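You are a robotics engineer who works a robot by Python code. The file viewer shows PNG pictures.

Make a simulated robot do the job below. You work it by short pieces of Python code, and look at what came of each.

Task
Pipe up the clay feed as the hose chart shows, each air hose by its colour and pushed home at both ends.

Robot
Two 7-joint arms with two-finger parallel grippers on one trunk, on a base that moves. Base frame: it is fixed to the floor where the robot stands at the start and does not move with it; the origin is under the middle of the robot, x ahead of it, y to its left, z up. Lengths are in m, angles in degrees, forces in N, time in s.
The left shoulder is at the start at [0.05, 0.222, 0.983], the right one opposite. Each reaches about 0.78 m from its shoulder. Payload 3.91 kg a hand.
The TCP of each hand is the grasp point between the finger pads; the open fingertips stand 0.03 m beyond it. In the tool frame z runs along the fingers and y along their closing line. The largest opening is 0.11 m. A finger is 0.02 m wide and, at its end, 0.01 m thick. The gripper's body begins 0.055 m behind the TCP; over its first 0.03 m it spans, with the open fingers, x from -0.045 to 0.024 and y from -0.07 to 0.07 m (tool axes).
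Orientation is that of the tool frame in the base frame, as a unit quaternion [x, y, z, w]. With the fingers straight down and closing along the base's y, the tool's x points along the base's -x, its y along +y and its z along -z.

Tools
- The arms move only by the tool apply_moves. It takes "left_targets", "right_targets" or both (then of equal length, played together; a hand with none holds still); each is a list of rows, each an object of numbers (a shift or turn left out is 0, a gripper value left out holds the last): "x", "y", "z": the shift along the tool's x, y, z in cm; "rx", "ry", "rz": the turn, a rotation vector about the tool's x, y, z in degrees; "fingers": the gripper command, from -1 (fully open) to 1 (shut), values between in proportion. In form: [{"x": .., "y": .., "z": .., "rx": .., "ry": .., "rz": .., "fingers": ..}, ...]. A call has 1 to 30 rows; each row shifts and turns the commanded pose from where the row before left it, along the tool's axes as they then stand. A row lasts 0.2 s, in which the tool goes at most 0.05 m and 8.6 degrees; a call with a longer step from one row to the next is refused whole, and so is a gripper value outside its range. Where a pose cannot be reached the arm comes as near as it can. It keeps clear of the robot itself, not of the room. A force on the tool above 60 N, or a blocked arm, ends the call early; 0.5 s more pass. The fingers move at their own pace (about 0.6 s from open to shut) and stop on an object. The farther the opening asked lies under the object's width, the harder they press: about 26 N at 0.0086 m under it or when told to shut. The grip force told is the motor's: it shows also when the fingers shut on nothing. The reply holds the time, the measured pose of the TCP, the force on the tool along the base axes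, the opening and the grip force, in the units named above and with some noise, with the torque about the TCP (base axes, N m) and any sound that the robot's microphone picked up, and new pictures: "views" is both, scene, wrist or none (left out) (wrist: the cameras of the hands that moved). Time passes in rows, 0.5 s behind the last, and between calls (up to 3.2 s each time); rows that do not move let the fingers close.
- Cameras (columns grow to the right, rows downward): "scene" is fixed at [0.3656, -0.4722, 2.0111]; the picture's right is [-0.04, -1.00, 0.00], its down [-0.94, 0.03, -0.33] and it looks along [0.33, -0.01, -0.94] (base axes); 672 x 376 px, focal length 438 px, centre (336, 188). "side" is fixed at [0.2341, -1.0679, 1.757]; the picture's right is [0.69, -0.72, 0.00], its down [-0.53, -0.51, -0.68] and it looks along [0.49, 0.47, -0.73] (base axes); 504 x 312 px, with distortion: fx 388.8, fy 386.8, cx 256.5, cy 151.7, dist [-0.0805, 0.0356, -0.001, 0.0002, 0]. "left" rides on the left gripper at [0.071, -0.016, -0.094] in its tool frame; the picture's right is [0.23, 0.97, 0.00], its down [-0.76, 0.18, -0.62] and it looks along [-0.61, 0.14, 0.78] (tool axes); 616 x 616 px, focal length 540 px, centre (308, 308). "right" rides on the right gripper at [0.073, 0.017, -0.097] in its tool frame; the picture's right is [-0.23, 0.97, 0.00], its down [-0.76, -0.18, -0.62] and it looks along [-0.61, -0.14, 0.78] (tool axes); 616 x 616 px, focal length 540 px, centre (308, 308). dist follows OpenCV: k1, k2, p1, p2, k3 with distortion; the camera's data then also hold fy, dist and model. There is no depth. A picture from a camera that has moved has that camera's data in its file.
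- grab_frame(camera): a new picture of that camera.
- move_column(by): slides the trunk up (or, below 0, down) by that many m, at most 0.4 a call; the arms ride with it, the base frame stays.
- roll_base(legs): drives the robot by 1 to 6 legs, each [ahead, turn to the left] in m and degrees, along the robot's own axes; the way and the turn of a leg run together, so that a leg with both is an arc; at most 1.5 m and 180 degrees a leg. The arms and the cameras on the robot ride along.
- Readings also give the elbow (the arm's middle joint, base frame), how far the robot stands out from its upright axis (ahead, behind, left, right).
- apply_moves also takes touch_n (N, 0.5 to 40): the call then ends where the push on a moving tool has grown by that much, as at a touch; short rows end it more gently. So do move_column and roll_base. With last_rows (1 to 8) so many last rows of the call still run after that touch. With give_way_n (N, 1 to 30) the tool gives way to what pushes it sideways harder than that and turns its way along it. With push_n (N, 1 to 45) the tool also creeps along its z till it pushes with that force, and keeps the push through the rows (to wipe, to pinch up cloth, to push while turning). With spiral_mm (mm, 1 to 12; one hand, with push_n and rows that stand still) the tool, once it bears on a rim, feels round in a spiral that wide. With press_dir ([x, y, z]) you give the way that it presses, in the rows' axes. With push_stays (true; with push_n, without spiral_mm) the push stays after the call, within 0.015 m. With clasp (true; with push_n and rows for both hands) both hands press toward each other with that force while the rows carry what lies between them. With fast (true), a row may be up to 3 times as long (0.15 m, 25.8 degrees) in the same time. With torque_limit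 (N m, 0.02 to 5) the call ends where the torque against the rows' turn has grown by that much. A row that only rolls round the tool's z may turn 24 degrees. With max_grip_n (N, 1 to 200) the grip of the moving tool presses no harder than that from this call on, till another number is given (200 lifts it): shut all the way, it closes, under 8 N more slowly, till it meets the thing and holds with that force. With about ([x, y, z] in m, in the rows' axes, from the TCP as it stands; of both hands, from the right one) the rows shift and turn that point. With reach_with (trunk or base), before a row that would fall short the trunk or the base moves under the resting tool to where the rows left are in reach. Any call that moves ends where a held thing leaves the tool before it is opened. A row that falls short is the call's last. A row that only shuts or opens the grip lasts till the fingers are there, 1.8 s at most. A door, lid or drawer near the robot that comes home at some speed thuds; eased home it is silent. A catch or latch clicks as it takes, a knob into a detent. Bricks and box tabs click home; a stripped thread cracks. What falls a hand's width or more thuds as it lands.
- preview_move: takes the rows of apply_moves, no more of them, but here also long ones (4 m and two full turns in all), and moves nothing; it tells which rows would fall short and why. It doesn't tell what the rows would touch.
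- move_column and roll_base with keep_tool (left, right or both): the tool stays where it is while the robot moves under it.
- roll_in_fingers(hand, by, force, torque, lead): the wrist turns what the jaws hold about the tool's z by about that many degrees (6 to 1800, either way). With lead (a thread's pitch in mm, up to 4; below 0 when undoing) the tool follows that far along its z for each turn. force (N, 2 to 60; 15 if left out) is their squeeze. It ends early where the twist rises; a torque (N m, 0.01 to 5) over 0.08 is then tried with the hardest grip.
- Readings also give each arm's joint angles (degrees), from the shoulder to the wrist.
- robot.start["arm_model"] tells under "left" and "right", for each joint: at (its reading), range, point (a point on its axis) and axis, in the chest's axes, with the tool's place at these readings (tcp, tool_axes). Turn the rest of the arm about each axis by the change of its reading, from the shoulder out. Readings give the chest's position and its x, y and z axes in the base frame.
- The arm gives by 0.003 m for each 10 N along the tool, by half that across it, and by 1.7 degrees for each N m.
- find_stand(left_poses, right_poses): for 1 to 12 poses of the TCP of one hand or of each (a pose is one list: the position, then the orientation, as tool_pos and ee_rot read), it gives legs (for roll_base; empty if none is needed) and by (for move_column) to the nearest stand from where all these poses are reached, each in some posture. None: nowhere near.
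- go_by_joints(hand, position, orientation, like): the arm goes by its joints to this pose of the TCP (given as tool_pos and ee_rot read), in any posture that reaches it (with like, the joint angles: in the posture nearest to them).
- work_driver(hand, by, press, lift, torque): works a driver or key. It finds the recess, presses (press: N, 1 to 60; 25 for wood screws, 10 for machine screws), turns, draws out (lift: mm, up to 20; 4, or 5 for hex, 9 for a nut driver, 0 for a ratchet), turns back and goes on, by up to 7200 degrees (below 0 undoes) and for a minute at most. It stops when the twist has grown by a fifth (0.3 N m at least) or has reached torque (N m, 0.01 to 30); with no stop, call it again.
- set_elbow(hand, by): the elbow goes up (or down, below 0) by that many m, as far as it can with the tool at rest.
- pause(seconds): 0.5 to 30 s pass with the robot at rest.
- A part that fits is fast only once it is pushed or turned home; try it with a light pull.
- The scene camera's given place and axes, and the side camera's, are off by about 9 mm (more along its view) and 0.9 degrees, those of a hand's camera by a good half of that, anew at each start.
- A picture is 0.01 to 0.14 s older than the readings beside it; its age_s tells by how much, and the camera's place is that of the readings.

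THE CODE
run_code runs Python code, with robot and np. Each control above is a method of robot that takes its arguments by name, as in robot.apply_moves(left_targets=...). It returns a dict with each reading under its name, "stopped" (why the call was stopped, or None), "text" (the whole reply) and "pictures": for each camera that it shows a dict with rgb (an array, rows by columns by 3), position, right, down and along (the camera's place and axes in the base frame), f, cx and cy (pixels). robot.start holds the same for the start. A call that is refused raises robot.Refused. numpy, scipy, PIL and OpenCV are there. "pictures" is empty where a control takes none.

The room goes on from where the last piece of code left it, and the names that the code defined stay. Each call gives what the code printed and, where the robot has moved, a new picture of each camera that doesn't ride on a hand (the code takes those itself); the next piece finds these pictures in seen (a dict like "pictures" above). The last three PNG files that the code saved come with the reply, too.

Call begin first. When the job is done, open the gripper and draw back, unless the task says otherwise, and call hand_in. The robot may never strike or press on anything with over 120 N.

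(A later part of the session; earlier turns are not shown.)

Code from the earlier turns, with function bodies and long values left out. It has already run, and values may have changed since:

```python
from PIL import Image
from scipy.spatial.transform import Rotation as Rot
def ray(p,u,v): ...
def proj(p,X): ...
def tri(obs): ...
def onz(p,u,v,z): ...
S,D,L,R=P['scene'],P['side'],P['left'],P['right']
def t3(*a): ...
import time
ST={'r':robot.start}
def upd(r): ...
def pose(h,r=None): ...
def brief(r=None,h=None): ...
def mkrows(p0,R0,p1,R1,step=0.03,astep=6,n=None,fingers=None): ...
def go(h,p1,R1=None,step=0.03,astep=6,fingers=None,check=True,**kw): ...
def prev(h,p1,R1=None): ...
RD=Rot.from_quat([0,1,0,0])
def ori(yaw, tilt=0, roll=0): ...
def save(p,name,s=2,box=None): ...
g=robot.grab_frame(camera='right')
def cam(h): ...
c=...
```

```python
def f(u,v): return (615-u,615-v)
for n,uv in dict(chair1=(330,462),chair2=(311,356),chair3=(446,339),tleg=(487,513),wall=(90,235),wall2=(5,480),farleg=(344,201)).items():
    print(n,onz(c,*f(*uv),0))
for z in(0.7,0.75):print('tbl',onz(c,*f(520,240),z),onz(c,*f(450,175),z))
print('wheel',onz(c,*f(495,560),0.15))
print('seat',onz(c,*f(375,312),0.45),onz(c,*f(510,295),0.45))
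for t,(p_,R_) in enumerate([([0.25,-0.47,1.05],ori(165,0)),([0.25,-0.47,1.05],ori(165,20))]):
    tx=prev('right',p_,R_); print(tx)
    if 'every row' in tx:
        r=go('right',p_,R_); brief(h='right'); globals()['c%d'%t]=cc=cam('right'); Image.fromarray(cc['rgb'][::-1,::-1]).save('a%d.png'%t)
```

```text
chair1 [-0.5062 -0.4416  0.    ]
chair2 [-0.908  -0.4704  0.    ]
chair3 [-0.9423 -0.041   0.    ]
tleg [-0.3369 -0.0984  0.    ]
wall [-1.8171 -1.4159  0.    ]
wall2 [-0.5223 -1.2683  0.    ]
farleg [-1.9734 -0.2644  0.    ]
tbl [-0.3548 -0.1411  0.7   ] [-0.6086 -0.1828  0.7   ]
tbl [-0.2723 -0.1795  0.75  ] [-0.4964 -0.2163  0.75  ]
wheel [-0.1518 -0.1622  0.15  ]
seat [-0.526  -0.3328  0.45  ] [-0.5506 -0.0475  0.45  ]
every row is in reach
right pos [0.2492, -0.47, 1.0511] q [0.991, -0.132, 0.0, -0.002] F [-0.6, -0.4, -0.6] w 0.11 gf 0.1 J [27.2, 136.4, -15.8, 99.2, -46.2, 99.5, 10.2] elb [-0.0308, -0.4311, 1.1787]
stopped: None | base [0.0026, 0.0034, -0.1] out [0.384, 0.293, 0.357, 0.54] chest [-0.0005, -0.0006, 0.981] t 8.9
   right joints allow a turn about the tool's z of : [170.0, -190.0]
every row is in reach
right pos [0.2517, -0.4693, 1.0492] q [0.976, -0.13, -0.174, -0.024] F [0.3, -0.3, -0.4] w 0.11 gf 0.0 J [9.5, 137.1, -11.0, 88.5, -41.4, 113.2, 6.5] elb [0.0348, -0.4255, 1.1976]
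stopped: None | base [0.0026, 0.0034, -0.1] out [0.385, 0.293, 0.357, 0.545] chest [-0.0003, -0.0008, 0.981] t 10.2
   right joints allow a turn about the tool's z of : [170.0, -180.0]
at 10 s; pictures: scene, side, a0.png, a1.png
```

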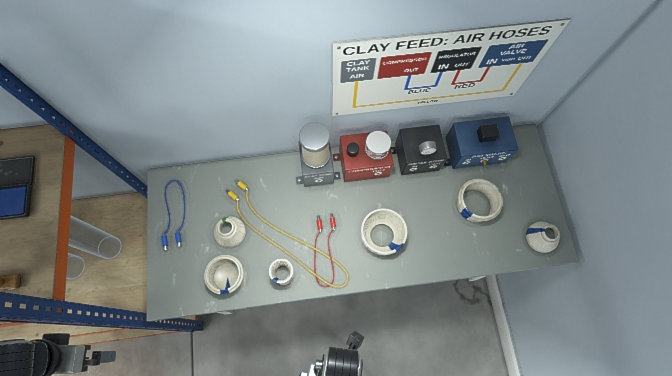

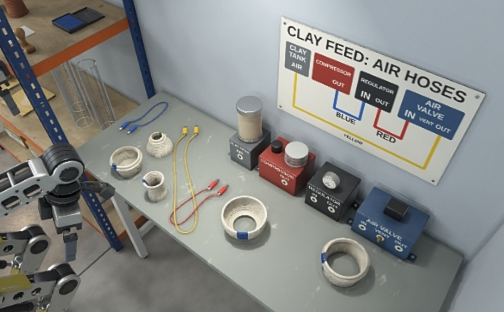

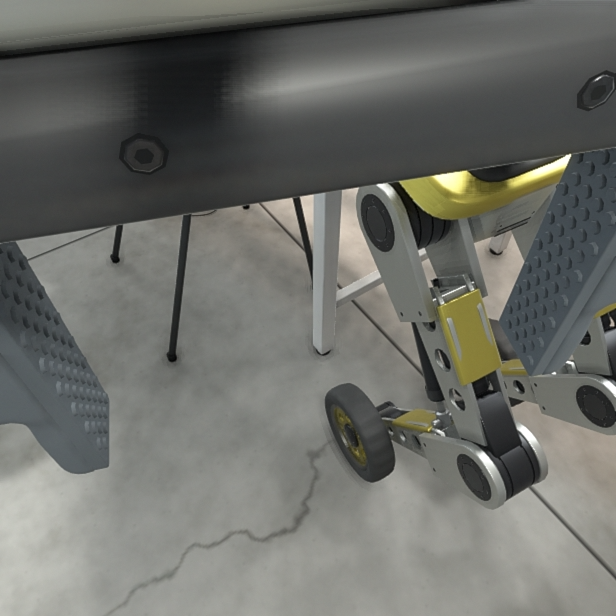

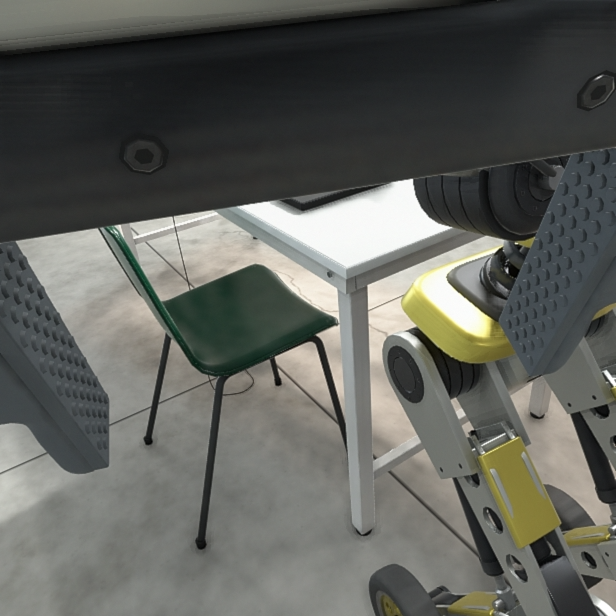

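```python
def F(p,u,v): return (p,615-u,615-v)
print('tleg',onz(*F(c0,323,352),0),onz(*F(c1,362,532),0),'2nd leg',onz(*F(c1,538,415),0),onz(*F(c0,497,252),0))
print('tcorner',[onz(*F(c1,346,268),z) for z in (0.7,0.72,0.75)])
print('wheel hub',[onz(*F(c0,350,436),z) for z in (0.08,0.1,0.12)])
print('wheel hub',tri([F(c0,350,436),F(c,487,606)]))
print('wheel top/bot',onz(*F(c0,345,383),0.17),onz(*F(c0,372,481),0.03))
print('kneeR',tri([F(c0,474,476),(D,208/3,855/3)]))
print('kneeL',tri([F(c0,597,408),(D,112/3,740/3)]))
print('post foot',onz(D,352/3,748/3,0),onz(S,590/3,985/3,0))
print('post shelf',tri([(S,178/3,905/3),(D,97/3,225/3)]), 'back',tri([(S,212/3,410/3),(D,390/3,62/3)]))
print('table leg',onz(D,432/3,772/3,0),onz(L,772/3,22/3,0))
print('FR',onz(S,1735/3,785/3,0.778),onz(S,1430/3,838/3,0))
for n,uv in dict(bowl=(1152,695),ring=(1440,600),vase=(1650,700),pot1=(672,822),vase2=(843,815),vase3=(677,682)).items():
    print(n,onz(S,uv[0]/3,uv[1]/3,0.85))
print('bowl',t3((S,1152,692),(D,732,643)),'ring',t3((S,1442,598),(D,1037,772)),'v2',t3((S,843,814),(D,461,535),(R,805,935)),'v3',t3((S,677,682),(D,470,407),(R,1473,1150)),'pot',t3((S,672,820),(D,378,473)))
print('tanktop',t3((S,942,405),(D,749,313)),'comp cyl',t3((S,1135,427),(D,890,452)),'valveknob',t3((S,1466,392),(D,1188,618)))
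print('valve top FL',t3((S,1378,470),(D,1072,633)),'FR',t3((S,1555,448),(D,1240,728)))
```

```text
tleg [-0.3392 -0.1016  0.    ] [-0.3366 -0.1052  0.    ] 2nd leg [-0.4022  0.5259  0.    ] [-0.4059  0.5268  0.    ]
tcorner [array([-0.3349, -0.1198,  0.7   ]), array([-0.3021, -0.1387,  0.72  ]), array([-0.2528, -0.167 ,  0.75  ])]
wheel hub [array([-0.0797, -0.184 ,  0.08  ]), array([-0.0722, -0.19  ,  0.1   ]), array([-0.0648, -0.1961,  0.12  ])]
wheel hub (array([ 0.0325, -0.2715,  0.3885]), [5.5, 5.5])
wheel top/bot [-0.1527 -0.1589  0.17  ] [ 0.0109 -0.1808  0.03  ]
kneeR (array([ 0.1786, -0.1613,  0.4031]), [4.0, 4.0])
kneeL (array([0.1654, 0.1398, 0.3237]), [0.5, 0.5])
post foot [0.4363 0.1037 0.    ] [0.4355 0.1359 0.    ]
post shelf (array([0.4593, 0.1098, 1.0595]), [3.6, 3.6]) back (array([0.8367, 0.1328, 1.0828]), [0.5, 0.5])
table leg [ 0.5059 -0.0304  0.    ] [ 0.4843 -0.0302  0.    ]
FR [ 0.5495 -1.1623  0.778 ] [ 0.6025 -1.1193  0.    ]
bowl [ 0.6385 -0.6124  0.85  ]
ring [ 0.719  -0.8858  0.85  ]
vase [ 0.6178 -1.0619  0.85  ]
pot1 [ 0.5399 -0.1836  0.85  ]
vase2 [ 0.5407 -0.3334  0.85  ]
vase3 [ 0.666  -0.1821  0.85  ]
bowl (array([ 0.6485, -0.6156,  0.8371]), [4.3, 4.3]) ring (array([ 0.7345, -0.8989,  0.8318]), [8.5, 8.5]) v2 (array([ 0.5403, -0.3409,  0.8539]), [6.9, 7.1, 10.7]) v3 (array([ 0.6686, -0.1837,  0.8358]), [5.1, 4.9, 9.4]) pot (array([ 0.546 , -0.1772,  0.8241]), [0.4, 0.4])
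tanktop (array([ 0.8606, -0.4348,  1.0073]), [2.3, 2.3]) comp cyl (array([ 0.8778, -0.6085,  0.9183]), [4.4, 4.4]) valveknob (array([ 0.9104, -0.9234,  0.9076]), [7.3, 7.3])
valve top FL (array([ 0.8546, -0.8457,  0.8638]), [9.1, 9.1]) FR (array([ 0.8635, -1.0107,  0.8782]), [7.5, 7.5])
at 10 s; pictures: none, as the robot has not moved
```

```python
for t,(p_,R_) in enumerate([([0.05,-0.60,0.95],ori(110,25)),([0.05,-0.58,0.95],ori(120,35)),([0.1,-0.55,0.95],ori(125,25))]):
    tx=prev('right',p_,R_); print(tx)
    if 'every row' in tx:
        r=go('right',p_,R_); brief(h='right'); c2=cam('right'); Image.fromarray(c2['rgb'][::-1,::-1]).save('a0.png');break
```

```text
every row is in reach
right pos [0.0503, -0.5999, 0.9485] q [0.802, -0.558, -0.175, -0.124] F [-0.6, -0.3, 0.7] w 0.11 gf 0.0 J [41.0, 138.1, -68.2, 79.9, -46.1, 106.7, 16.9] elb [-0.0797, -0.4358, 1.1446]
stopped: None | base [0.0026, 0.0034, -0.1] out [0.385, 0.293, 0.357, 0.737] chest [-0.0003, -0.0007, 0.9811] t 12.7
   right joints allow a turn about the tool's z of : [230.0, -190.0]
at 13 s; pictures: scene, side, a0.png
```

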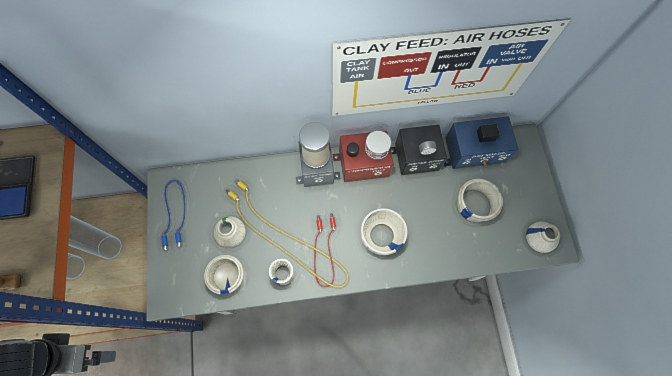

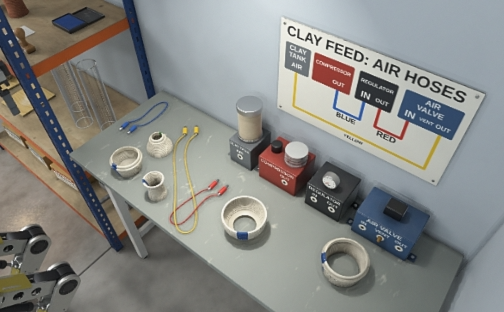

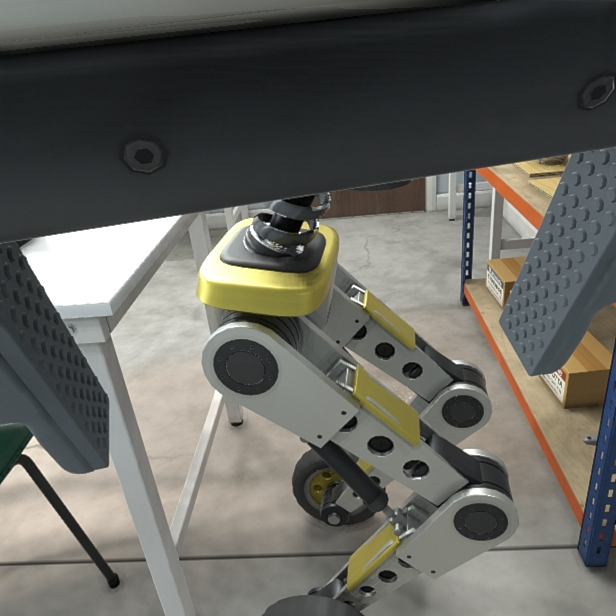

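```python
from scipy.optimize import least_squares
AM=robot.start['arm_model']
def fk(h,q):
    m=AM[h];Rm=np.eye(3);t=np.zeros(3);pts=[]
    for i in range(7):
        p=np.array(m['point'][i]);a=np.array(m['axis'][i]);a=a/np.linalg.norm(a)
        pts.append(Rm@p+t)
        Ri=Rot.from_rotvec(a*np.radians(q[i]-m['at'][i])).as_matrix()
        t=t+Rm@(p-Ri@p);Rm=Rm@Ri
    return Rm@np.array(m['tcp'])+t, Rm@np.array(m['tool_axes']).T, np.array(pts)
def chest(r=None):
    r=r or ST['r'];return np.array(r['chest position']),np.array(r['chest axes']).T
cp,cR=chest()
print(fk('right',ST['r']['right_joint angles'])[0]+cp)
def iks(h,p,R_,n=40,ch=None,seed=0):
    cp,cR=ch or chest(); pl=cR.T@(np.array(p)-cp);Rl=cR.T@R_.as_matrix()
    rg=np.array(AM[h]['range']);mid=rg.mean(1);hw=(rg[:,1]-rg[:,0])/2;out=[];rs=np.random.RandomState(seed)
    for k in range(n):
        q0=mid+hw*rs.uniform(-.8,.8,7)
        def res(q):
            a,b,_=fk(h,q);return np.r_[(a-pl)*100,Rot.from_matrix(Rl.T@b).as_rotvec()*20,0.05*((q-mid)/hw)**3]
        s=least_squares(res,q0,bounds=(rg[:,0],rg[:,1]),max_nfev=60)
        if np.linalg.norm(s.fun[:6])<0.1 and not any(np.abs(s.x-o[0]).max()<12 for o in out):
            out.append((s.x,np.min(hw-np.abs(s.x-mid)),cR@fk(h,s.x)[2][3]+cp))
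    return sorted(out,key=lambda o:-o[1])
t0=time.time()
for p_,R_ in [([0.30,0.0,1.0],ori(-60,60)),([0.3,0.05,0.95],ori(-30,40)),([0.25,0.1,0.9],ori(0,0))]:
    print(p_)
    for o in iks('left',p_,R_,12): print('  ',o[0].round(0),round(o[1]),o[2].round(3))
print(time.time()-t0)
r=go('right',[0.25,-0.47,1.05],ori(165,10));r=go('right',[0.25,-0.47,1.05],ori(-100,15));r=go('right',[0.33,-0.35,1.05],ori(-10,15)); brief()
```

```text
[ 0.0493 -0.601   0.9479]
[0.3, 0.0, 1.0]
   [ 155.   43. -120.  144.   75.  -20.   68.] 0 [0.158 0.41  1.185]
   [ 99.  45. -65. 144.  76. -60.  52.] 0 [0.27  0.418 1.026]
   [ 76.  31. -42. 144.  71. -83.  45.] 0 [0.308 0.361 0.931]
[0.3, 0.05, 0.95]
[0.25, 0.1, 0.9]
   [115.  38. -87. 136. -63.  89. -82.] 8 [0.273 0.388 1.088]
3.8841261863708496
left pos [0.3395, 0.0384, 1.0805] q [-0.001, 1.0, 0.0, 0.0] F [-0.4, 0.1, -0.1] w 0.11 gf 0.1 J [121.2, 17.1, -71.7, 88.4, -57.7, 115.2, -96.1] elb [0.2966, 0.2892, 1.1385]
right pos [0.3327, -0.3524, 1.0503] q [0.087, 0.988, -0.013, 0.129] F [0.4, 0.0, -0.2] w 0.11 gf 0.0 J [10.3, 122.2, 21.6, 111.1, -56.6, 93.1, -141.2] elb [0.0415, -0.4686, 1.1471]
stopped: None | base [0.0026, 0.0034, -0.1] out [0.385, 0.293, 0.358, 0.544] chest [0.0002, 0.0009, 0.9827] t 22.2
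   right joints allow a turn about the tool's z of : [330.0, -30.0]
at 22 s; pictures: scene, side
```

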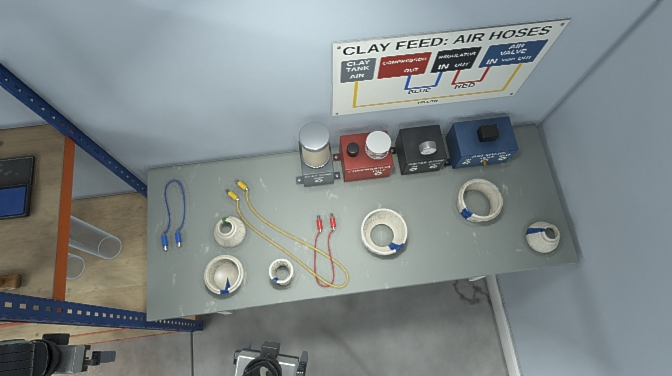

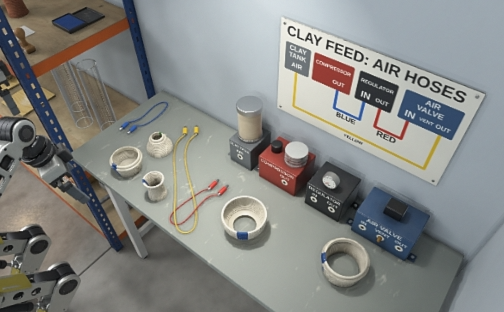

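```python
q0=np.array(ST['r']['left_joint angles'])
cp,cR=chest()
def show(h,q):
    a,b,pts=fk(h,q);print(np.round(q),'elb',(pts[3]+cp).round(2),'wr',(pts[5]+cp).round(2),'tcp',(a+cp).round(2),'z',b[:,2].round(2),'x',b[:,0].round(2))
for q in ([10,8,-45,105,0,0,-90],[10,5,-45,120,-57,0,-96],[15,5,-50,115,-57,30,-96],[20,0,-50,110,-57,20,-96]):show('left',np.array(q,float))
qa=np.array([60,10,-62,105,-57,80,-96.]);qb=np.array([15,5,-50,115,-57,30,-96.])
for a,b in((q0,qa),(qa,qb)):
    for s in np.linspace(0,1,5): show('left',a+(b-a)*s)
```

```text
[ 10.   8. -45. 105.   0.   0. -90.] elb [0.12 0.25 0.69] wr [0.31 0.04 0.75] tcp [ 0.43 -0.09  0.81] z [ 0.64 -0.71  0.28] x [0.68 0.7  0.22]
[ 10.   5. -45. 120. -57.   0. -96.] elb [0.12 0.23 0.69] wr [0.28 0.04 0.83] tcp [ 0.38 -0.08  0.94] z [ 0.53 -0.65  0.54] x [-0.14  0.57  0.81]
[ 15.   5. -50. 115. -57.  30. -96.] elb [0.14 0.23 0.7 ] wr [0.29 0.02 0.83] tcp [ 0.28 -0.14  0.93] z [-0.03 -0.83  0.55] x [-0.13  0.55  0.82]
[ 20.   0. -50. 110. -57.  20. -96.] elb [0.16 0.21 0.71] wr [ 0.3  -0.    0.84] tcp [ 0.33 -0.16  0.95] z [ 0.12 -0.81  0.57] x [-0.15  0.55  0.82]
[121.  17. -72.  88. -58. 115. -96.] elb [0.3  0.29 1.14] wr [0.34 0.04 1.27] tcp [0.34 0.04 1.08] z [ 0. -0. -1.] x [-1. -0. -0.]
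[106.  15. -69.  93. -58. 106. -96.] elb [0.33 0.28 1.07] wr [0.38 0.03 1.19] tcp [ 0.33 -0.    1.01] z [-0.23 -0.13 -0.96] x [-0.97  0.1   0.22]
[ 91.  14. -67.  97. -57.  98. -96.] elb [0.34 0.27 0.99] wr [0.39 0.01 1.11] tcp [ 0.3  -0.04  0.95] z [-0.46 -0.27 -0.85] x [-0.89  0.2   0.42]
[ 75.  12. -64. 101. -57.  89. -96.] elb [0.34 0.27 0.92] wr [0.39 0.01 1.03] tcp [ 0.26 -0.07  0.91] z [-0.65 -0.39 -0.65] x [-0.76  0.29  0.58]
[ 60.  10. -62. 105. -57.  80. -96.] elb [0.31 0.26 0.84] wr [0.37 0.   0.96] tcp [ 0.22 -0.09  0.89] z [-0.78 -0.5  -0.38] x [-0.59  0.38  0.71]
[ 60.  10. -62. 105. -57.  80. -96.] elb [0.31 0.26 0.84] wr [0.37 0.   0.96] tcp [ 0.22 -0.09  0.89] z [-0.78 -0.5  -0.38] x [-0.59  0.38  0.71]
[ 49.   9. -59. 108. -57.  68. -96.] elb [0.28 0.25 0.79] wr [0.35 0.   0.92] tcp [ 0.21 -0.12  0.91] z [-0.74 -0.67 -0.09] x [-0.48  0.43  0.76]
[ 38.   8. -56. 110. -57.  55. -96.] elb [0.24 0.25 0.75] wr [0.33 0.01 0.89] tcp [ 0.22 -0.14  0.92] z [-0.6  -0.78  0.2 ] x [-0.36  0.48  0.8 ]
[ 26.   6. -53. 112. -57.  42. -96.] elb [0.19 0.24 0.72] wr [0.31 0.01 0.85] tcp [ 0.24 -0.15  0.93] z [-0.35 -0.84  0.42] x [-0.25  0.52  0.82]
[ 15.   5. -50. 115. -57.  30. -96.] elb [0.14 0.23 0.7 ] wr [0.29 0.02 0.83] tcp [ 0.28 -0.14  0.93] z [-0.03 -0.83  0.55] x [-0.13  0.55  0.82]
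at 22 s; pictures: none, as the robot has not moved
```

```python
W=[q0,np.array([118,38,-72,115,-57,85,-96.]),np.array([90,45,-62,128,-57,50,-96.]),np.array([50,38,-45,128,-57,20,-96.]),np.array([15,12,-45,122,-57,10,-96.]),np.array([10,4,-45,120,-57,5,-96.])]
for a,b in zip(W[:-1],W[1:]):
    for s in (0.33,0.66,1): show('left',a+(b-a)*s)
```

```text
[120.  24. -72.  97. -57. 105. -96.] elb [0.29 0.33 1.13] wr [0.33 0.07 1.25] tcp [0.33 0.04 1.07] z [ 0.04 -0.15 -0.99] x [-1.    0.01 -0.04]
[119.  31. -72. 106. -57.  95. -96.] elb [0.28 0.36 1.12] wr [0.31 0.1  1.24] tcp [0.32 0.04 1.05] z [ 0.07 -0.28 -0.96] x [-1.    0.02 -0.08]
[118.  38. -72. 115. -57.  85. -96.] elb [0.26 0.39 1.1 ] wr [0.29 0.13 1.21] tcp [0.31 0.05 1.04] z [ 0.09 -0.42 -0.9 ] x [-0.99  0.03 -0.11]
[109.  40. -69. 119. -57.  73. -96.] elb [0.27 0.4  1.07] wr [0.3  0.14 1.18] tcp [0.3  0.02 1.02] z [-0.01 -0.6  -0.8 ] x [-1.    0.05 -0.02]
[100.  43. -65. 124. -57.  62. -96.] elb [0.28 0.41 1.03] wr [0.31 0.15 1.14] tcp [0.29 0.   1.02] z [-0.09 -0.76 -0.64] x [-1.    0.07  0.06]
[ 90.  45. -62. 128. -57.  50. -96.] elb [0.27 0.42 0.99] wr [0.31 0.16 1.1 ] tcp [ 0.28 -0.01  1.02] z [-0.14 -0.88 -0.45] x [-0.99  0.08  0.15]
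[ 77.  43. -56. 128. -57.  40. -96.] elb [0.28 0.41 0.94] wr [0.32 0.16 1.07] tcp [ 0.29 -0.03  1.03] z [-0.18 -0.96 -0.2 ] x [-0.95  0.12  0.29]
[ 64.  40. -51. 128. -57.  30. -96.] elb [0.27 0.4  0.89] wr [0.33 0.16 1.03] tcp [ 0.31 -0.03  1.04] z [-0.13 -0.99  0.06] x [-0.89  0.14  0.43]
[ 50.  38. -45. 128. -57.  20. -96.] elb [0.25 0.4  0.84] wr [0.34 0.16 0.98] tcp [ 0.34 -0.02  1.04] z [ 0.02 -0.96  0.3 ] x [-0.81  0.16  0.57]
[ 38.  29. -45. 126. -57.  17. -96.] elb [0.23 0.36 0.78] wr [0.33 0.13 0.93] tcp [ 0.35 -0.04  1.01] z [ 0.07 -0.91  0.41] x [-0.65  0.27  0.71]
[ 27.  21. -45. 124. -57.  13. -96.] elb [0.19 0.32 0.74] wr [0.32 0.1  0.88] tcp [ 0.35 -0.06  0.98] z [ 0.17 -0.85  0.51] x [-0.46  0.39  0.8 ]
[ 15.  12. -45. 122. -57.  10. -96.] elb [0.14 0.27 0.7 ] wr [0.29 0.07 0.84] tcp [ 0.35 -0.08  0.95] z [ 0.32 -0.77  0.55] x [-0.25  0.5   0.83]
[ 13.   9. -45. 121. -57.   8. -96.] elb [0.13 0.26 0.7 ] wr [0.29 0.06 0.84] tcp [ 0.35 -0.08  0.95] z [ 0.36 -0.74  0.57] x [-0.21  0.53  0.82]
[ 12.   7. -45. 121. -57.   7. -96.] elb [0.12 0.24 0.69] wr [0.28 0.05 0.84] tcp [ 0.36 -0.09  0.95] z [ 0.4  -0.71  0.58] x [-0.18  0.56  0.81]
[ 10.   4. -45. 120. -57.   5. -96.] elb [0.12 0.23 0.69] wr [0.28 0.04 0.84] tcp [ 0.36 -0.09  0.95] z [ 0.45 -0.68  0.58] x [-0.14  0.59  0.8 ]
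at 22 s; pictures: none, as the robot has not moved
```

```python
def goq(h,q):
    cp,cR=chest();a,b,_=fk(h,q)
    r=upd(robot.go_by_joints(hand=h,position=list(map(float,cR@a+cp)),orientation=list(map(float,Rot.from_matrix(cR@b).as_quat())),like=list(map(float,q))))
    return r
W=[q0,np.array([118,40,-72,120,-57,85,-96.]),np.array([90,48,-62,133,-57,50,-96.]),np.array([50,42,-48,133,-57,20,-96.]),np.array([15,14,-45,124,-57,10,-96.]),np.array([10,4,-45,120,-57,5,-96.])]
ok=True
for a,b in zip(W[:-1],W[1:]):
    for s in (0.5,1):
        q=a+(b-a)*s
        r=goq('left',q);print(q,r['left_joint angles'],r['left_elbow'],r['stopped'],r['stands out'])
        if r['stopped'] or np.abs(np.array(r['left_joint angles'])-q).max()>12: ok=False;break
    if not ok:break
brief()
```

```text
[119.6   28.55 -71.85 104.2  -57.35 100.1  -96.05] [117.3, 28.1, -69.3, 104.3, -58.7, 101.8, -95.1] [0.2877, 0.3479, 1.1134] None [0.366, 0.293, 0.41, 0.545]
[118.  40. -72. 120. -57.  85. -96.] [115.7, 39.1, -69.0, 119.9, -58.3, 87.0, -94.6] [0.2659, 0.395, 1.0925] None [0.363, 0.293, 0.462, 0.544]
[104.   44.  -67.  126.5 -57.   67.5 -96. ] [102.7, 43.2, -65.4, 126.4, -58.0, 68.3, -94.9] [0.2721, 0.4117, 1.0412] None [0.363, 0.293, 0.481, 0.544]
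[ 90.  48. -62. 133. -57.  50. -96.] [101.0, 50.7, -74.0, 133.0, -49.4, 43.3, -102.3] [0.2494, 0.4384, 1.0256] None [0.363, 0.293, 0.505, 0.544]
[ 70.  45. -55. 133. -57.  35. -96.] [90.0, 50.5, -76.4, 132.8, -33.1, 24.4, -116.0] [0.2534, 0.4396, 0.9874] None [0.363, 0.293, 0.504, 0.544]
left pos [0.2717, -0.0249, 1.0157] q [-0.065, 0.745, -0.638, -0.183] F [0.3, -1.4, -0.2] w 0.11 gf 0.0 J [90.0, 50.5, -76.4, 132.8, -33.1, 24.4, -116.0] elb [0.2534, 0.4396, 0.9874]
right pos [0.3324, -0.3535, 1.0509] q [0.088, 0.988, -0.011, 0.129] F [0.3, 0.1, -0.2] w 0.11 gf 0.0 J [10.4, 122.3, 21.7, 110.8, -56.5, 93.3, -141.2] elb [0.0384, -0.4691, 1.147]
stopped: None | base [0.0026, 0.0034, -0.1] out [0.363, 0.293, 0.504, 0.544] chest [-0.0005, 0.0007, 0.9812] t 27.9
at 28 s; pictures: scene, side
```

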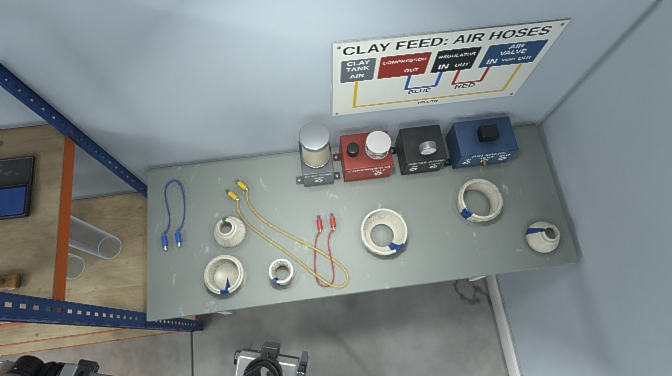

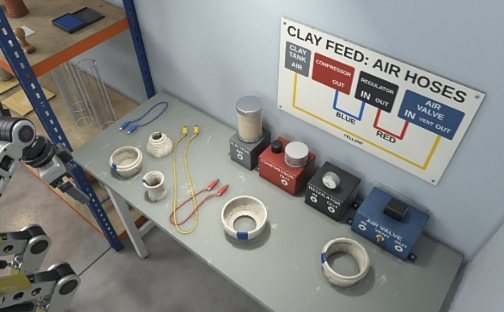

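```python
r=upd(robot.set_elbow(hand='left',by=-0.15));brief(h='left')
r=goq('left',W[3]);brief(h='left')
r=upd(robot.set_elbow(hand='left',by=-0.06));brief(h='left')
```

```text
left pos [0.2723, -0.0229, 1.0161] q [-0.065, 0.745, -0.639, -0.182] F [0.3, -0.4, -0.9] w 0.11 gf 0.1 J [52.0, 30.2, -34.3, 133.1, -74.7, 54.3, -83.4] elb [0.2673, 0.3617, 0.834]
stopped: None | base [0.0026, 0.0034, -0.1] out [0.363, 0.293, 0.433, 0.544] chest [-0.0001, -0.0001, 0.9833] t 29.5
Traceback (most recent call last):
  File "code13", line 3, in <module>
    r=goq('left',W[3]);brief(h='left')
  File "code12", line 4, in goq
    r=upd(robot.go_by_joints(hand=h,position=list(map(float,cR@a+cp)),orientation=list(map(float,Rot.from_matrix(cR@b).as_quat())),like=list(map(float,q))))
          ~~~~~~~~~~~~~~~~~~^^^^^^^^^^^^^^^^^^^^^^^^^^^^^^^^^^^^^^^^^^^^^^^^^^^^^^^^^^^^^^^^^^^^^^^^^^^^^^^^^^^^^^^^^^^^^^^^^^^^^^^^^^^^^^^^^^^^^^^^^^^^^^^
Refused: it found no way there; nothing moved
at 30 s; pictures: scene, side
```

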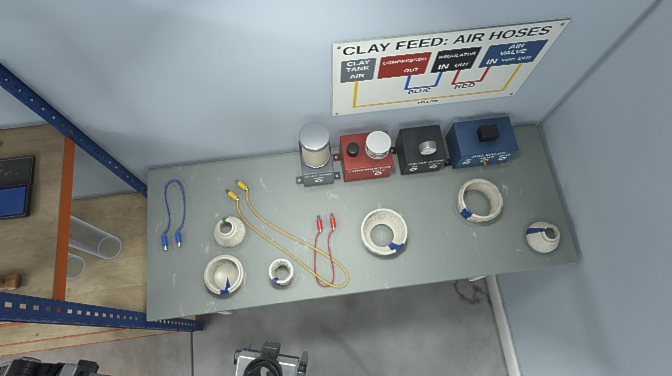

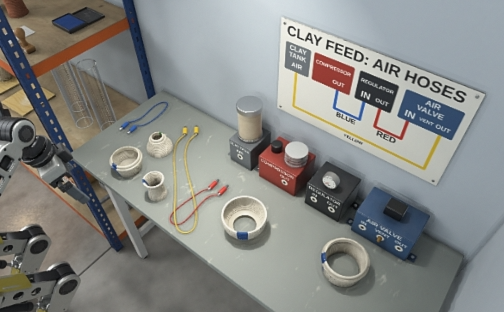

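```python
cp,cR=chest();a,b,_=fk('left',W[-1]);pT=a+cp;RT=Rot.from_matrix(b)
p0,R0=pose('left')
print(prev('left',pT,RT))
for s in (0.33,0.66,1):
    r=go('left',p0+(pT-p0)*s,R0*Rot.from_rotvec((R0.inv()*RT).as_rotvec()*s));print(r['left_joint angles'],r['left_elbow'],r['stands out'])
    if r['stands out'][0]>0.40 and r['left_elbow'][0]>0.3:break
```

```text
every row is in reach
[34.1, 24.7, -36.8, 130.3, -77.0, 37.6, -82.0] [0.2185, 0.3355, 0.7662] [0.368, 0.293, 0.405, 0.544]
[19.3, 15.0, -40.1, 126.1, -77.5, 22.1, -81.0] [0.1598, 0.2882, 0.7138] [0.397, 0.293, 0.353, 0.544]
[8.5, 2.2, -43.2, 120.4, -75.8, 7.1, -78.6] [0.1116, 0.2195, 0.6905] [0.435, 0.293, 0.293, 0.544]
at 34 s; pictures: scene, side
```

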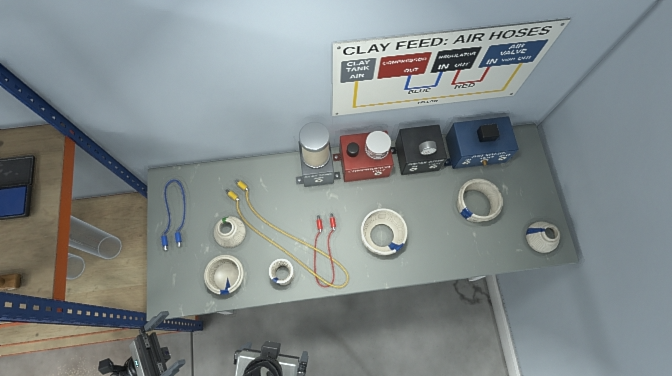

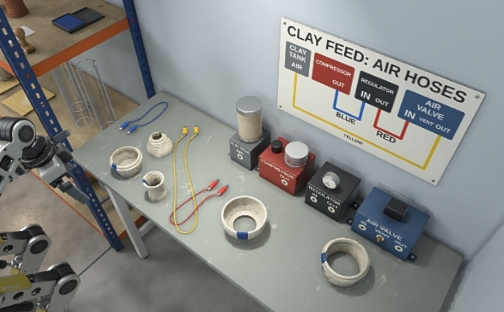

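```python
r=upd(robot.roll_base(legs=[[0.045,0],[0.0,-30]]));print(r['text'][:200]);brief()
if not r['stopped']:
    r=upd(robot.roll_base(legs=[[0.02,-30],[0.0,-24.5]]));brief()
```

```text
clock: 36.5
left_tool_pos: [0.3111, -0.2607, 0.949]
left_ee_rot: [0.366, -0.282, 0.581, 0.67]
left_force: [-1.3, 0.4, -0.3]
left_torque: [-0.03, 0.0, -0.02]
left_gripper_width: 0.11
left_grip_force: 0
left pos [0.3111, -0.2607, 0.949] q [0.366, -0.282, 0.581, 0.67] F [-1.3, 0.4, -0.3] w 0.11 gf 0.1 J [8.5, 2.2, -43.2, 120.3, -75.7, 7.2, -78.7] elb [0.2465, 0.135, 0.6934]
right pos [0.1546, -0.4721, 1.0514] q [0.339, 0.932, -0.043, 0.123] F [-0.2, 0.2, 0.0] w 0.11 gf 0.0 J [10.7, 122.3, 21.0, 111.2, -56.6, 92.8, -141.2] elb [-0.1583, -0.426, 1.1527]
stopped: None | base [0.0418, 0.003, -30.0] out [0.435, 0.293, 0.293, 0.544] chest [0.0439, 0.0002, 0.9836] t 36.5
left pos [0.0003, -0.3824, 0.9493] q [0.196, -0.417, 0.209, 0.862] F [-0.1, 0.2, -0.3] w 0.11 gf 0.1 J [8.6, 2.2, -43.4, 120.3, -75.8, 7.1, -78.6] elb [0.2867, -0.1024, 0.6931]
right pos [-0.2612, -0.3791, 1.0506] q [0.729, 0.672, -0.096, 0.089] F [-0.1, 0.5, 0.4] w 0.11 gf 0.0 J [10.8, 122.2, 20.9, 111.3, -56.7, 92.8, -141.2] elb [-0.4059, -0.0957, 1.1482]
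stopped: None | base [0.0603, -0.0156, -84.4] out [0.434, 0.293, 0.293, 0.544] chest [0.0568, -0.0144, 0.9842] t 39.8
at 40 s; pictures: scene, side
```

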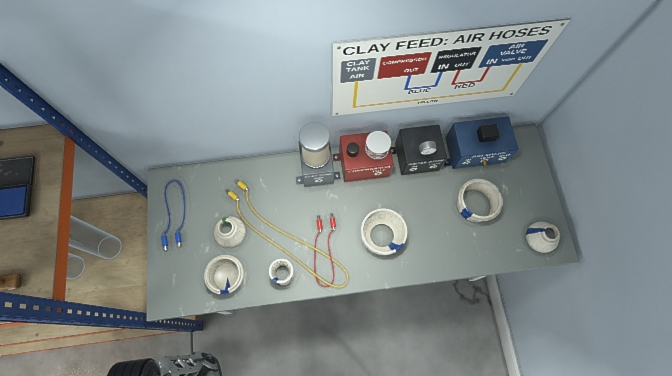

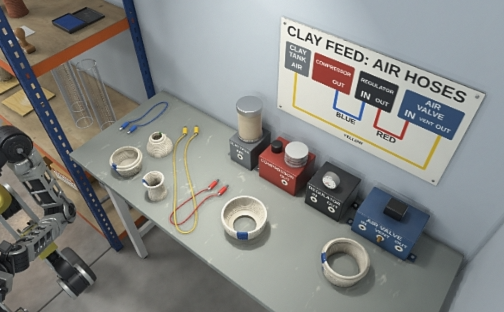

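```python
r=upd(robot.roll_base(legs=[[0.52,0]]));brief()
if not r['stopped']:
    r=upd(robot.roll_base(legs=[[0.0,89.8]]));brief()
```

```text
left pos [0.0551, -0.9029, 0.9484] q [0.198, -0.417, 0.212, 0.861] F [-0.1, -0.1, -0.7] w 0.11 gf 0.0 J [8.6, 2.2, -43.3, 120.3, -75.8, 7.2, -78.6] elb [0.3406, -0.6179, 0.694]
right pos [-0.2082, -0.8997, 1.0505] q [0.727, 0.674, -0.095, 0.09] F [0.4, 0.5, 0.4] w 0.11 gf 0.1 J [10.8, 122.2, 20.9, 111.3, -56.7, 92.8, -141.2] elb [-0.351, -0.6175, 1.1475]
stopped: None | base [0.1077, -0.5337, -83.8] out [0.434, 0.293, 0.293, 0.544] chest [0.1093, -0.5338, 0.9841] t 42.9
left pos [0.4753, -0.6038, 0.9492] q [0.43, -0.166, 0.748, 0.477] F [0.4, 0.1, -0.6] w 0.11 gf 0.1 J [8.8, 2.4, -43.6, 120.4, -75.9, 6.8, -78.3] elb [0.2056, -0.3088, 0.6918]
right pos [0.4628, -0.8664, 1.0509] q [0.059, 0.99, -0.006, 0.13] F [-0.2, 0.7, 0.3] w 0.11 gf 0.0 J [10.9, 122.1, 20.9, 111.3, -56.7, 92.9, -141.2] elb [0.1766, -1.0015, 1.1519]
stopped: None | base [0.1109, -0.535, 3.5] out [0.434, 0.293, 0.293, 0.544] chest [0.1092, -0.5338, 0.9841] t 47.0
at 47 s; pictures: scene, side
```

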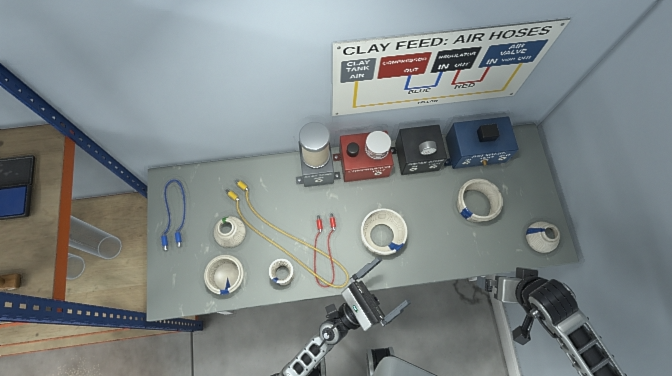

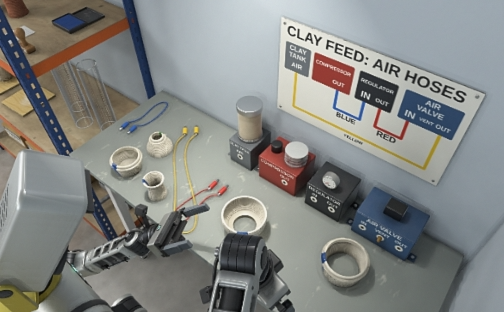

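```python
YAW=5.4
Rz=Rot.from_euler('z',YAW,degrees=True).as_matrix()
for zc in (0.98,1.12):
  ch=(np.array([0.21,-0.525,zc]),Rz)
  print('== chest',zc)
  for h,p_,R_ in [('right',[0.835,-0.99,0.843],ori(YAW,22)),('right',[0.80,-0.61,0.843],ori(YAW,22)),('right',[0.675,-0.48,0.805],ori(0,22)),('left',[0.78,-0.44,0.843],ori(YAW,22)),('left',[0.78,-0.19,0.805],ori(45,22)),('left',[0.66,-0.03,0.805],ori(185,22))]:
    print(h,p_)
    for o in iks(h,p_,R_,10,ch)[:3]: print('  ',o[0].round(0),round(o[1]),o[2].round(3))
```

```text
== chest 0.98
right [0.835, -0.99, 0.843]
   [ 81.  56. -61.  50.  75. -81.  -9.] 34 [ 0.484 -0.959  0.961]
   [ 92.   9.  84.  50. -69. -84. -59.] 31 [ 0.576 -0.779  0.992]
   [ 75.  53. -46.  50.  66. -86. -11.] 29 [ 0.489 -0.952  0.943]
right [0.8, -0.61, 0.843]
   [ 100.   30.  -99.   82.  -98.   75. -126.] 40 [ 0.556 -0.847  1.026]
   [ 95.  30. -91.  82.  77. -79.  53.] 36 [ 0.558 -0.849  1.004]
   [  85.   29.  -74.   82. -114.   88. -130.] 27 [ 0.56  -0.843  0.96 ]
right [0.675, -0.48, 0.805]
   [ 103.   13. -104.   98. -101.   77.  -87.] 36 [ 0.572 -0.761  1.041]
   [ 91.  14. -91.  98.  69. -89.  89.] 26 [ 0.578 -0.768  0.983]
   [ 128.   -2. -134.   98.  105.  -47.   91.] 13 [ 0.519 -0.696  1.153]
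left [0.78, -0.44, 0.843]
   [ 101.   13. -100.   73.  -97.   76. -118.] 36 [ 0.523 -0.226  1.033]
   [ 91.  13. -83.  73.  69. -86.  60.] 29 [ 0.528 -0.225  0.985]
   [  75.    7.  -57.   73.   46. -100.   51.] 15 [ 0.526 -0.251  0.913]
left [0.78, -0.19, 0.805]
   [  97.   37. -101.   73. -104.   80. -102.] 35 [ 0.471 -0.114  1.005]
   [  85.   37.  -82.   73. -116.   88. -105.] 27 [ 0.471 -0.113  0.963]
   [  60.   22.  -31.   73.   23. -107.   55.] 8 [ 0.479 -0.173  0.855]
left [0.66, -0.03, 0.805]
   [  92.    4.   94.   40. -110. -104.  134.] 11 [ 0.529 -0.23   0.988]
   [  98.   43. -111.   40.  -76.  106.   -5.] 9 [ 0.451 -0.091  1.004]
== chest 1.12
right [0.835, -0.99, 0.843]
   [ 57.  49. -40.  45.  64. -70. -14.] 43 [ 0.481 -0.94   1.022]
   [ 53.  45. -25.  45.  53. -74. -17.] 41 [ 0.484 -0.927  1.005]
   [ 71.  11.  74.  45. -45. -77. -56.] 34 [ 0.56  -0.792  1.029]
right [0.8, -0.61, 0.843]
   [  83.   29.  -98.   79. -113.   65. -122.] 49 [ 0.559 -0.841  1.082]
   [ 59.  25. -61.  79.  44. -83.  45.] 32 [ 0.534 -0.827  0.987]
   [ 50.  18. -43.  79.  31. -90.  36.] 25 [ 0.516 -0.798  0.946]
right [0.675, -0.48, 0.805]
   [ 72.  13. -95.  91.  50. -81.  89.] 34 [ 0.564 -0.762  1.029]
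   [  82.   11. -107.   91. -122.   72.  -85.] 34 [ 0.575 -0.752  1.074]
   [  66.   13.  -87.   91. -135.   85.  -95.] 29 [ 0.553 -0.764  1.001]
left [0.78, -0.44, 0.843]
   [  84.   11. -101.   70. -111.   66. -114.] 34 [ 0.528 -0.233  1.087]
   [ 64.   9. -67.  70.  42. -83.  53.] 32 [ 0.505 -0.244  0.996]
   [ 56.   5. -53.  70.  29. -89.  46.] 26 [ 0.491 -0.266  0.964]
left [0.78, -0.19, 0.805]
   [  79.   33.  -99.   66. -115.   67.  -99.] 48 [ 0.478 -0.129  1.069]
   [ 66.  33. -74.  66.  49. -77.  74.] 38 [ 0.464 -0.132  1.019]
   [  66.   33.  -74.   66. -131.   77. -106.] 33 [ 0.464 -0.133  1.018]
left [0.66, -0.03, 0.805]
   [ 76.  35. -93.  25. -89.  96. -11.] 19 [ 0.47  -0.121  1.056]
   [ 74.  11.  87.  25. -91. -96. 144.] 19 [ 0.508 -0.197  1.042]
   [  62.   26.  -12.   25.   16. -108.  160.] 7 [ 0.472 -0.149  1.011]
at 47 s; pictures: none, as the robot has not moved
```

```python
r=upd(robot.move_column(by=0.14));brief()
for h,p_,R_ in [('left',[0.55,-0.33,1.05],ori(10,25)),('right',[0.55,-0.75,1.05],ori(0,25))]:
    print(h,prev(h,p_,R_))
    for o in iks(h,p_,R_,10)[:4]: print('  ',o[0].round(0),round(o[1]),o[2].round(3))
```

```text
left pos [0.4771, -0.6042, 1.0886] q [0.431, -0.165, 0.748, 0.477] F [-0.8, -1.2, 0.1] w 0.11 gf 0.0 J [8.7, 2.2, -43.4, 120.4, -77.0, 7.0, -77.4] elb [0.2075, -0.3075, 0.8324]
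right pos [0.4617, -0.8666, 1.1903] q [0.059, 0.99, -0.006, 0.13] F [0.0, -0.1, 0.2] w 0.11 gf 0.0 J [10.8, 122.1, 20.8, 111.3, -56.8, 92.8, -141.3] elb [0.1747, -0.9997, 1.286]
stopped: None | base [0.111, -0.535, 3.5] out [0.435, 0.293, 0.293, 0.544] chest [0.1105, -0.5333, 1.1224] t 49.3
left every row is in reach
   [ 115.   47.  -99.  117.  -95.   84. -104.] 27 [ 0.332 -0.091  1.211]
   [107.  48. -90. 117.  82. -90.  75.] 25 [ 0.339 -0.089  1.187]
   [  92.   46.  -72.  117. -105.  100. -107.] 15 [ 0.354 -0.094  1.137]
   [  90.   46.  -69.  117.   74. -102.   73.] 13 [ 0.356 -0.096  1.129]
right every row is in reach
   [ 112.   63.  -94.  123.  -95.   87. -116.] 21 [ 0.331 -0.999  1.178]
   [ -30.  128.   40.  123.  -84.   63. -116.] 19 [ 0.296 -0.973  1.281]
   [  82.   59.  -59.  123. -103.  101. -119.] 14 [ 0.354 -0.99   1.111]
   [  82.   59.  -59.  123.   77. -102.   61.] 13 [ 0.354 -0.989  1.109]
at 49 s; pictures: scene, side
```

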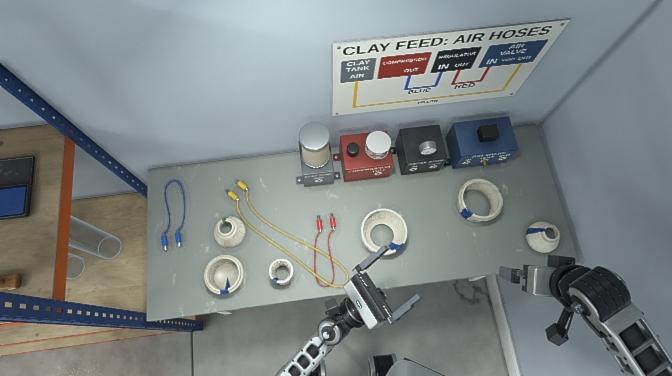

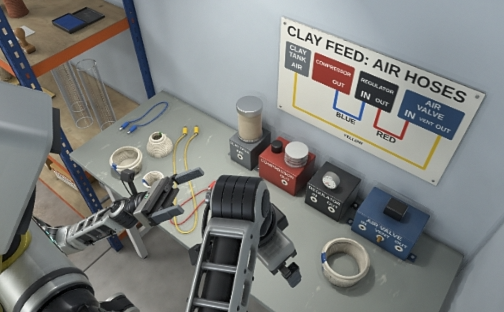

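```python
r=go('left',[0.55,-0.33,1.08],ori(10,25));brief(h='left')
def gj(h,p_,R_,like=None):
    kw={} if like is None else dict(like=list(map(float,like)))
    return upd(robot.go_by_joints(hand=h,position=list(map(float,p_)),orientation=list(map(float,R_.as_quat())),**kw))
r=gj('right',[0.55,-0.78,1.10],ori(0,25),[112,63,-94,118,-95,87,-116]);brief(h='right')
```

```text
left pos [0.547, -0.3304, 1.0814] q [-0.087, 0.972, 0.021, 0.215] F [-1.1, 0.2, 0.1] w 0.11 gf 0.1 J [97.1, 45.2, -71.5, 114.7, -100.4, 103.0, -107.4] elb [0.3545, -0.0973, 1.1522]
stopped: None | base [0.111, -0.535, 3.5] out [0.478, 0.293, 0.486, 0.543] chest [0.1102, -0.5334, 1.1195] t 55.6
   left joints allow a turn about the tool's z of : [60.0, -280.0]
right pos [0.5495, -0.7803, 1.1] q [-0.001, 0.977, 0.001, 0.215] F [-0.4, 0.4, -0.3] w 0.11 gf 0.1 J [73.0, 59.4, -43.3, 121.3, -103.8, 108.8, -125.8] elb [0.3473, -0.9927, 1.1191]
stopped: None | base [0.1109, -0.535, 3.5] out [0.478, 0.293, 0.488, 0.544] chest [0.1104, -0.5333, 1.1517] t 59.5
at 59 s; pictures: scene, side
```

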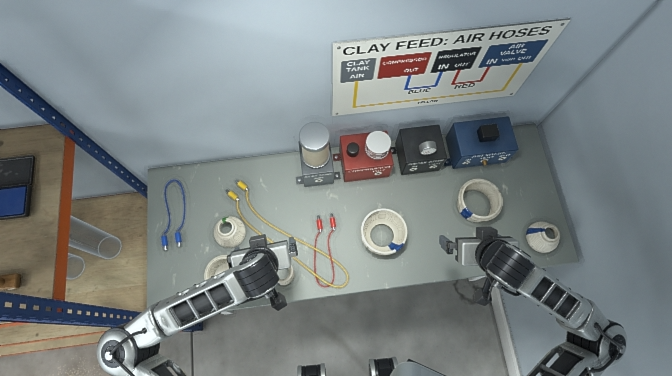

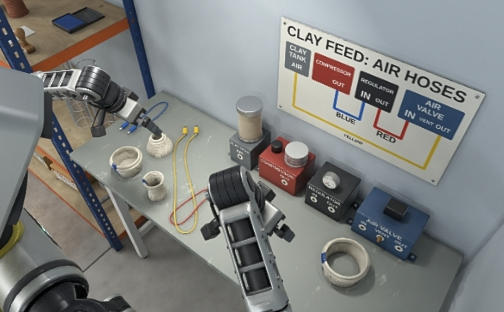

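```python
r=upd(robot.roll_base(legs=[[0.11,1.9]]));brief()
VIEWS=[]
def snap(h,name=None,s=1.5):
    r=upd(robot.pause(seconds=0.5))
    c=cam(h); p,R_=pose(h)
    c=dict(c);c['tp']=p;c['tR']=R_;c['h']=h;VIEWS.append(c)
    if name: sv(c,name,s)
    return c
def sv(c,name,s=1.5,box=None):
    im=Image.fromarray(c['rgb'][::-1,::-1].copy())
    if box: im=im.crop(box)
    im.resize((int(im.width*s),int(im.height*s)),Image.LANCZOS).save(name+'.png')
go('right',[0.72,-0.80,0.97],ori(5,15));c=snap('right','a0')
go('left',[0.62,-0.43,0.97],ori(0,-5));c=snap('left','a1')
brief()
print(c['position'],c['tR'].inv().apply(c['position']-c['tp']))
```

```text
left pos [0.6507, -0.307, 1.08] q [-0.104, 0.971, 0.024, 0.214] F [0.0, 0.0, -0.5] w 0.11 gf 0.0 J [88.9, 45.3, -68.0, 117.2, -106.0, 103.3, -107.0] elb [0.4526, -0.0833, 1.1565]
right pos [0.6683, -0.7567, 1.0989] q [-0.018, 0.976, 0.003, 0.215] F [0.9, 0.3, 0.2] w 0.11 gf 0.0 J [73.0, 59.4, -43.2, 121.3, -103.7, 108.8, -125.9] elb [0.4738, -0.9757, 1.1186]
stopped: None | base [0.2167, -0.5246, 5.2] out [0.478, 0.293, 0.488, 0.544] chest [0.2195, -0.5254, 1.1513] t 60.9
go err left 0.004 0.4
left pos [0.622, -0.4264, 0.9684] q [0.003, 0.999, 0.0, -0.04] F [0.9, 0.1, 0.2] w 0.11 gf 0.1 J [86.2, 24.5, -80.1, 99.6, -87.7, 100.3, -110.2] elb [0.5183, -0.1663, 1.114]
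right pos [0.7196, -0.7988, 0.9721] q [-0.043, 0.991, 0.007, 0.128] F [-0.6, 0.0, 0.8] w 0.11 gf 0.0 J [64.3, 61.8, -52.8, 105.5, -107.2, 94.8, -142.7] elb [0.4583, -0.9804, 1.0757]
stopped: None | base [0.2172, -0.5245, 5.3] out [0.5, 0.293, 0.388, 0.548] chest [0.2211, -0.5249, 1.1319] t 65.0
   left_mean force : [0.31, -0.06, 0.03]
   right_mean force : [0.28, 0.4, -0.02]
[ 0.5591 -0.4441  1.0696] [ 0.0707 -0.0181 -0.0959]
at 65 s; pictures: scene, side, a0.png, a1.png
```

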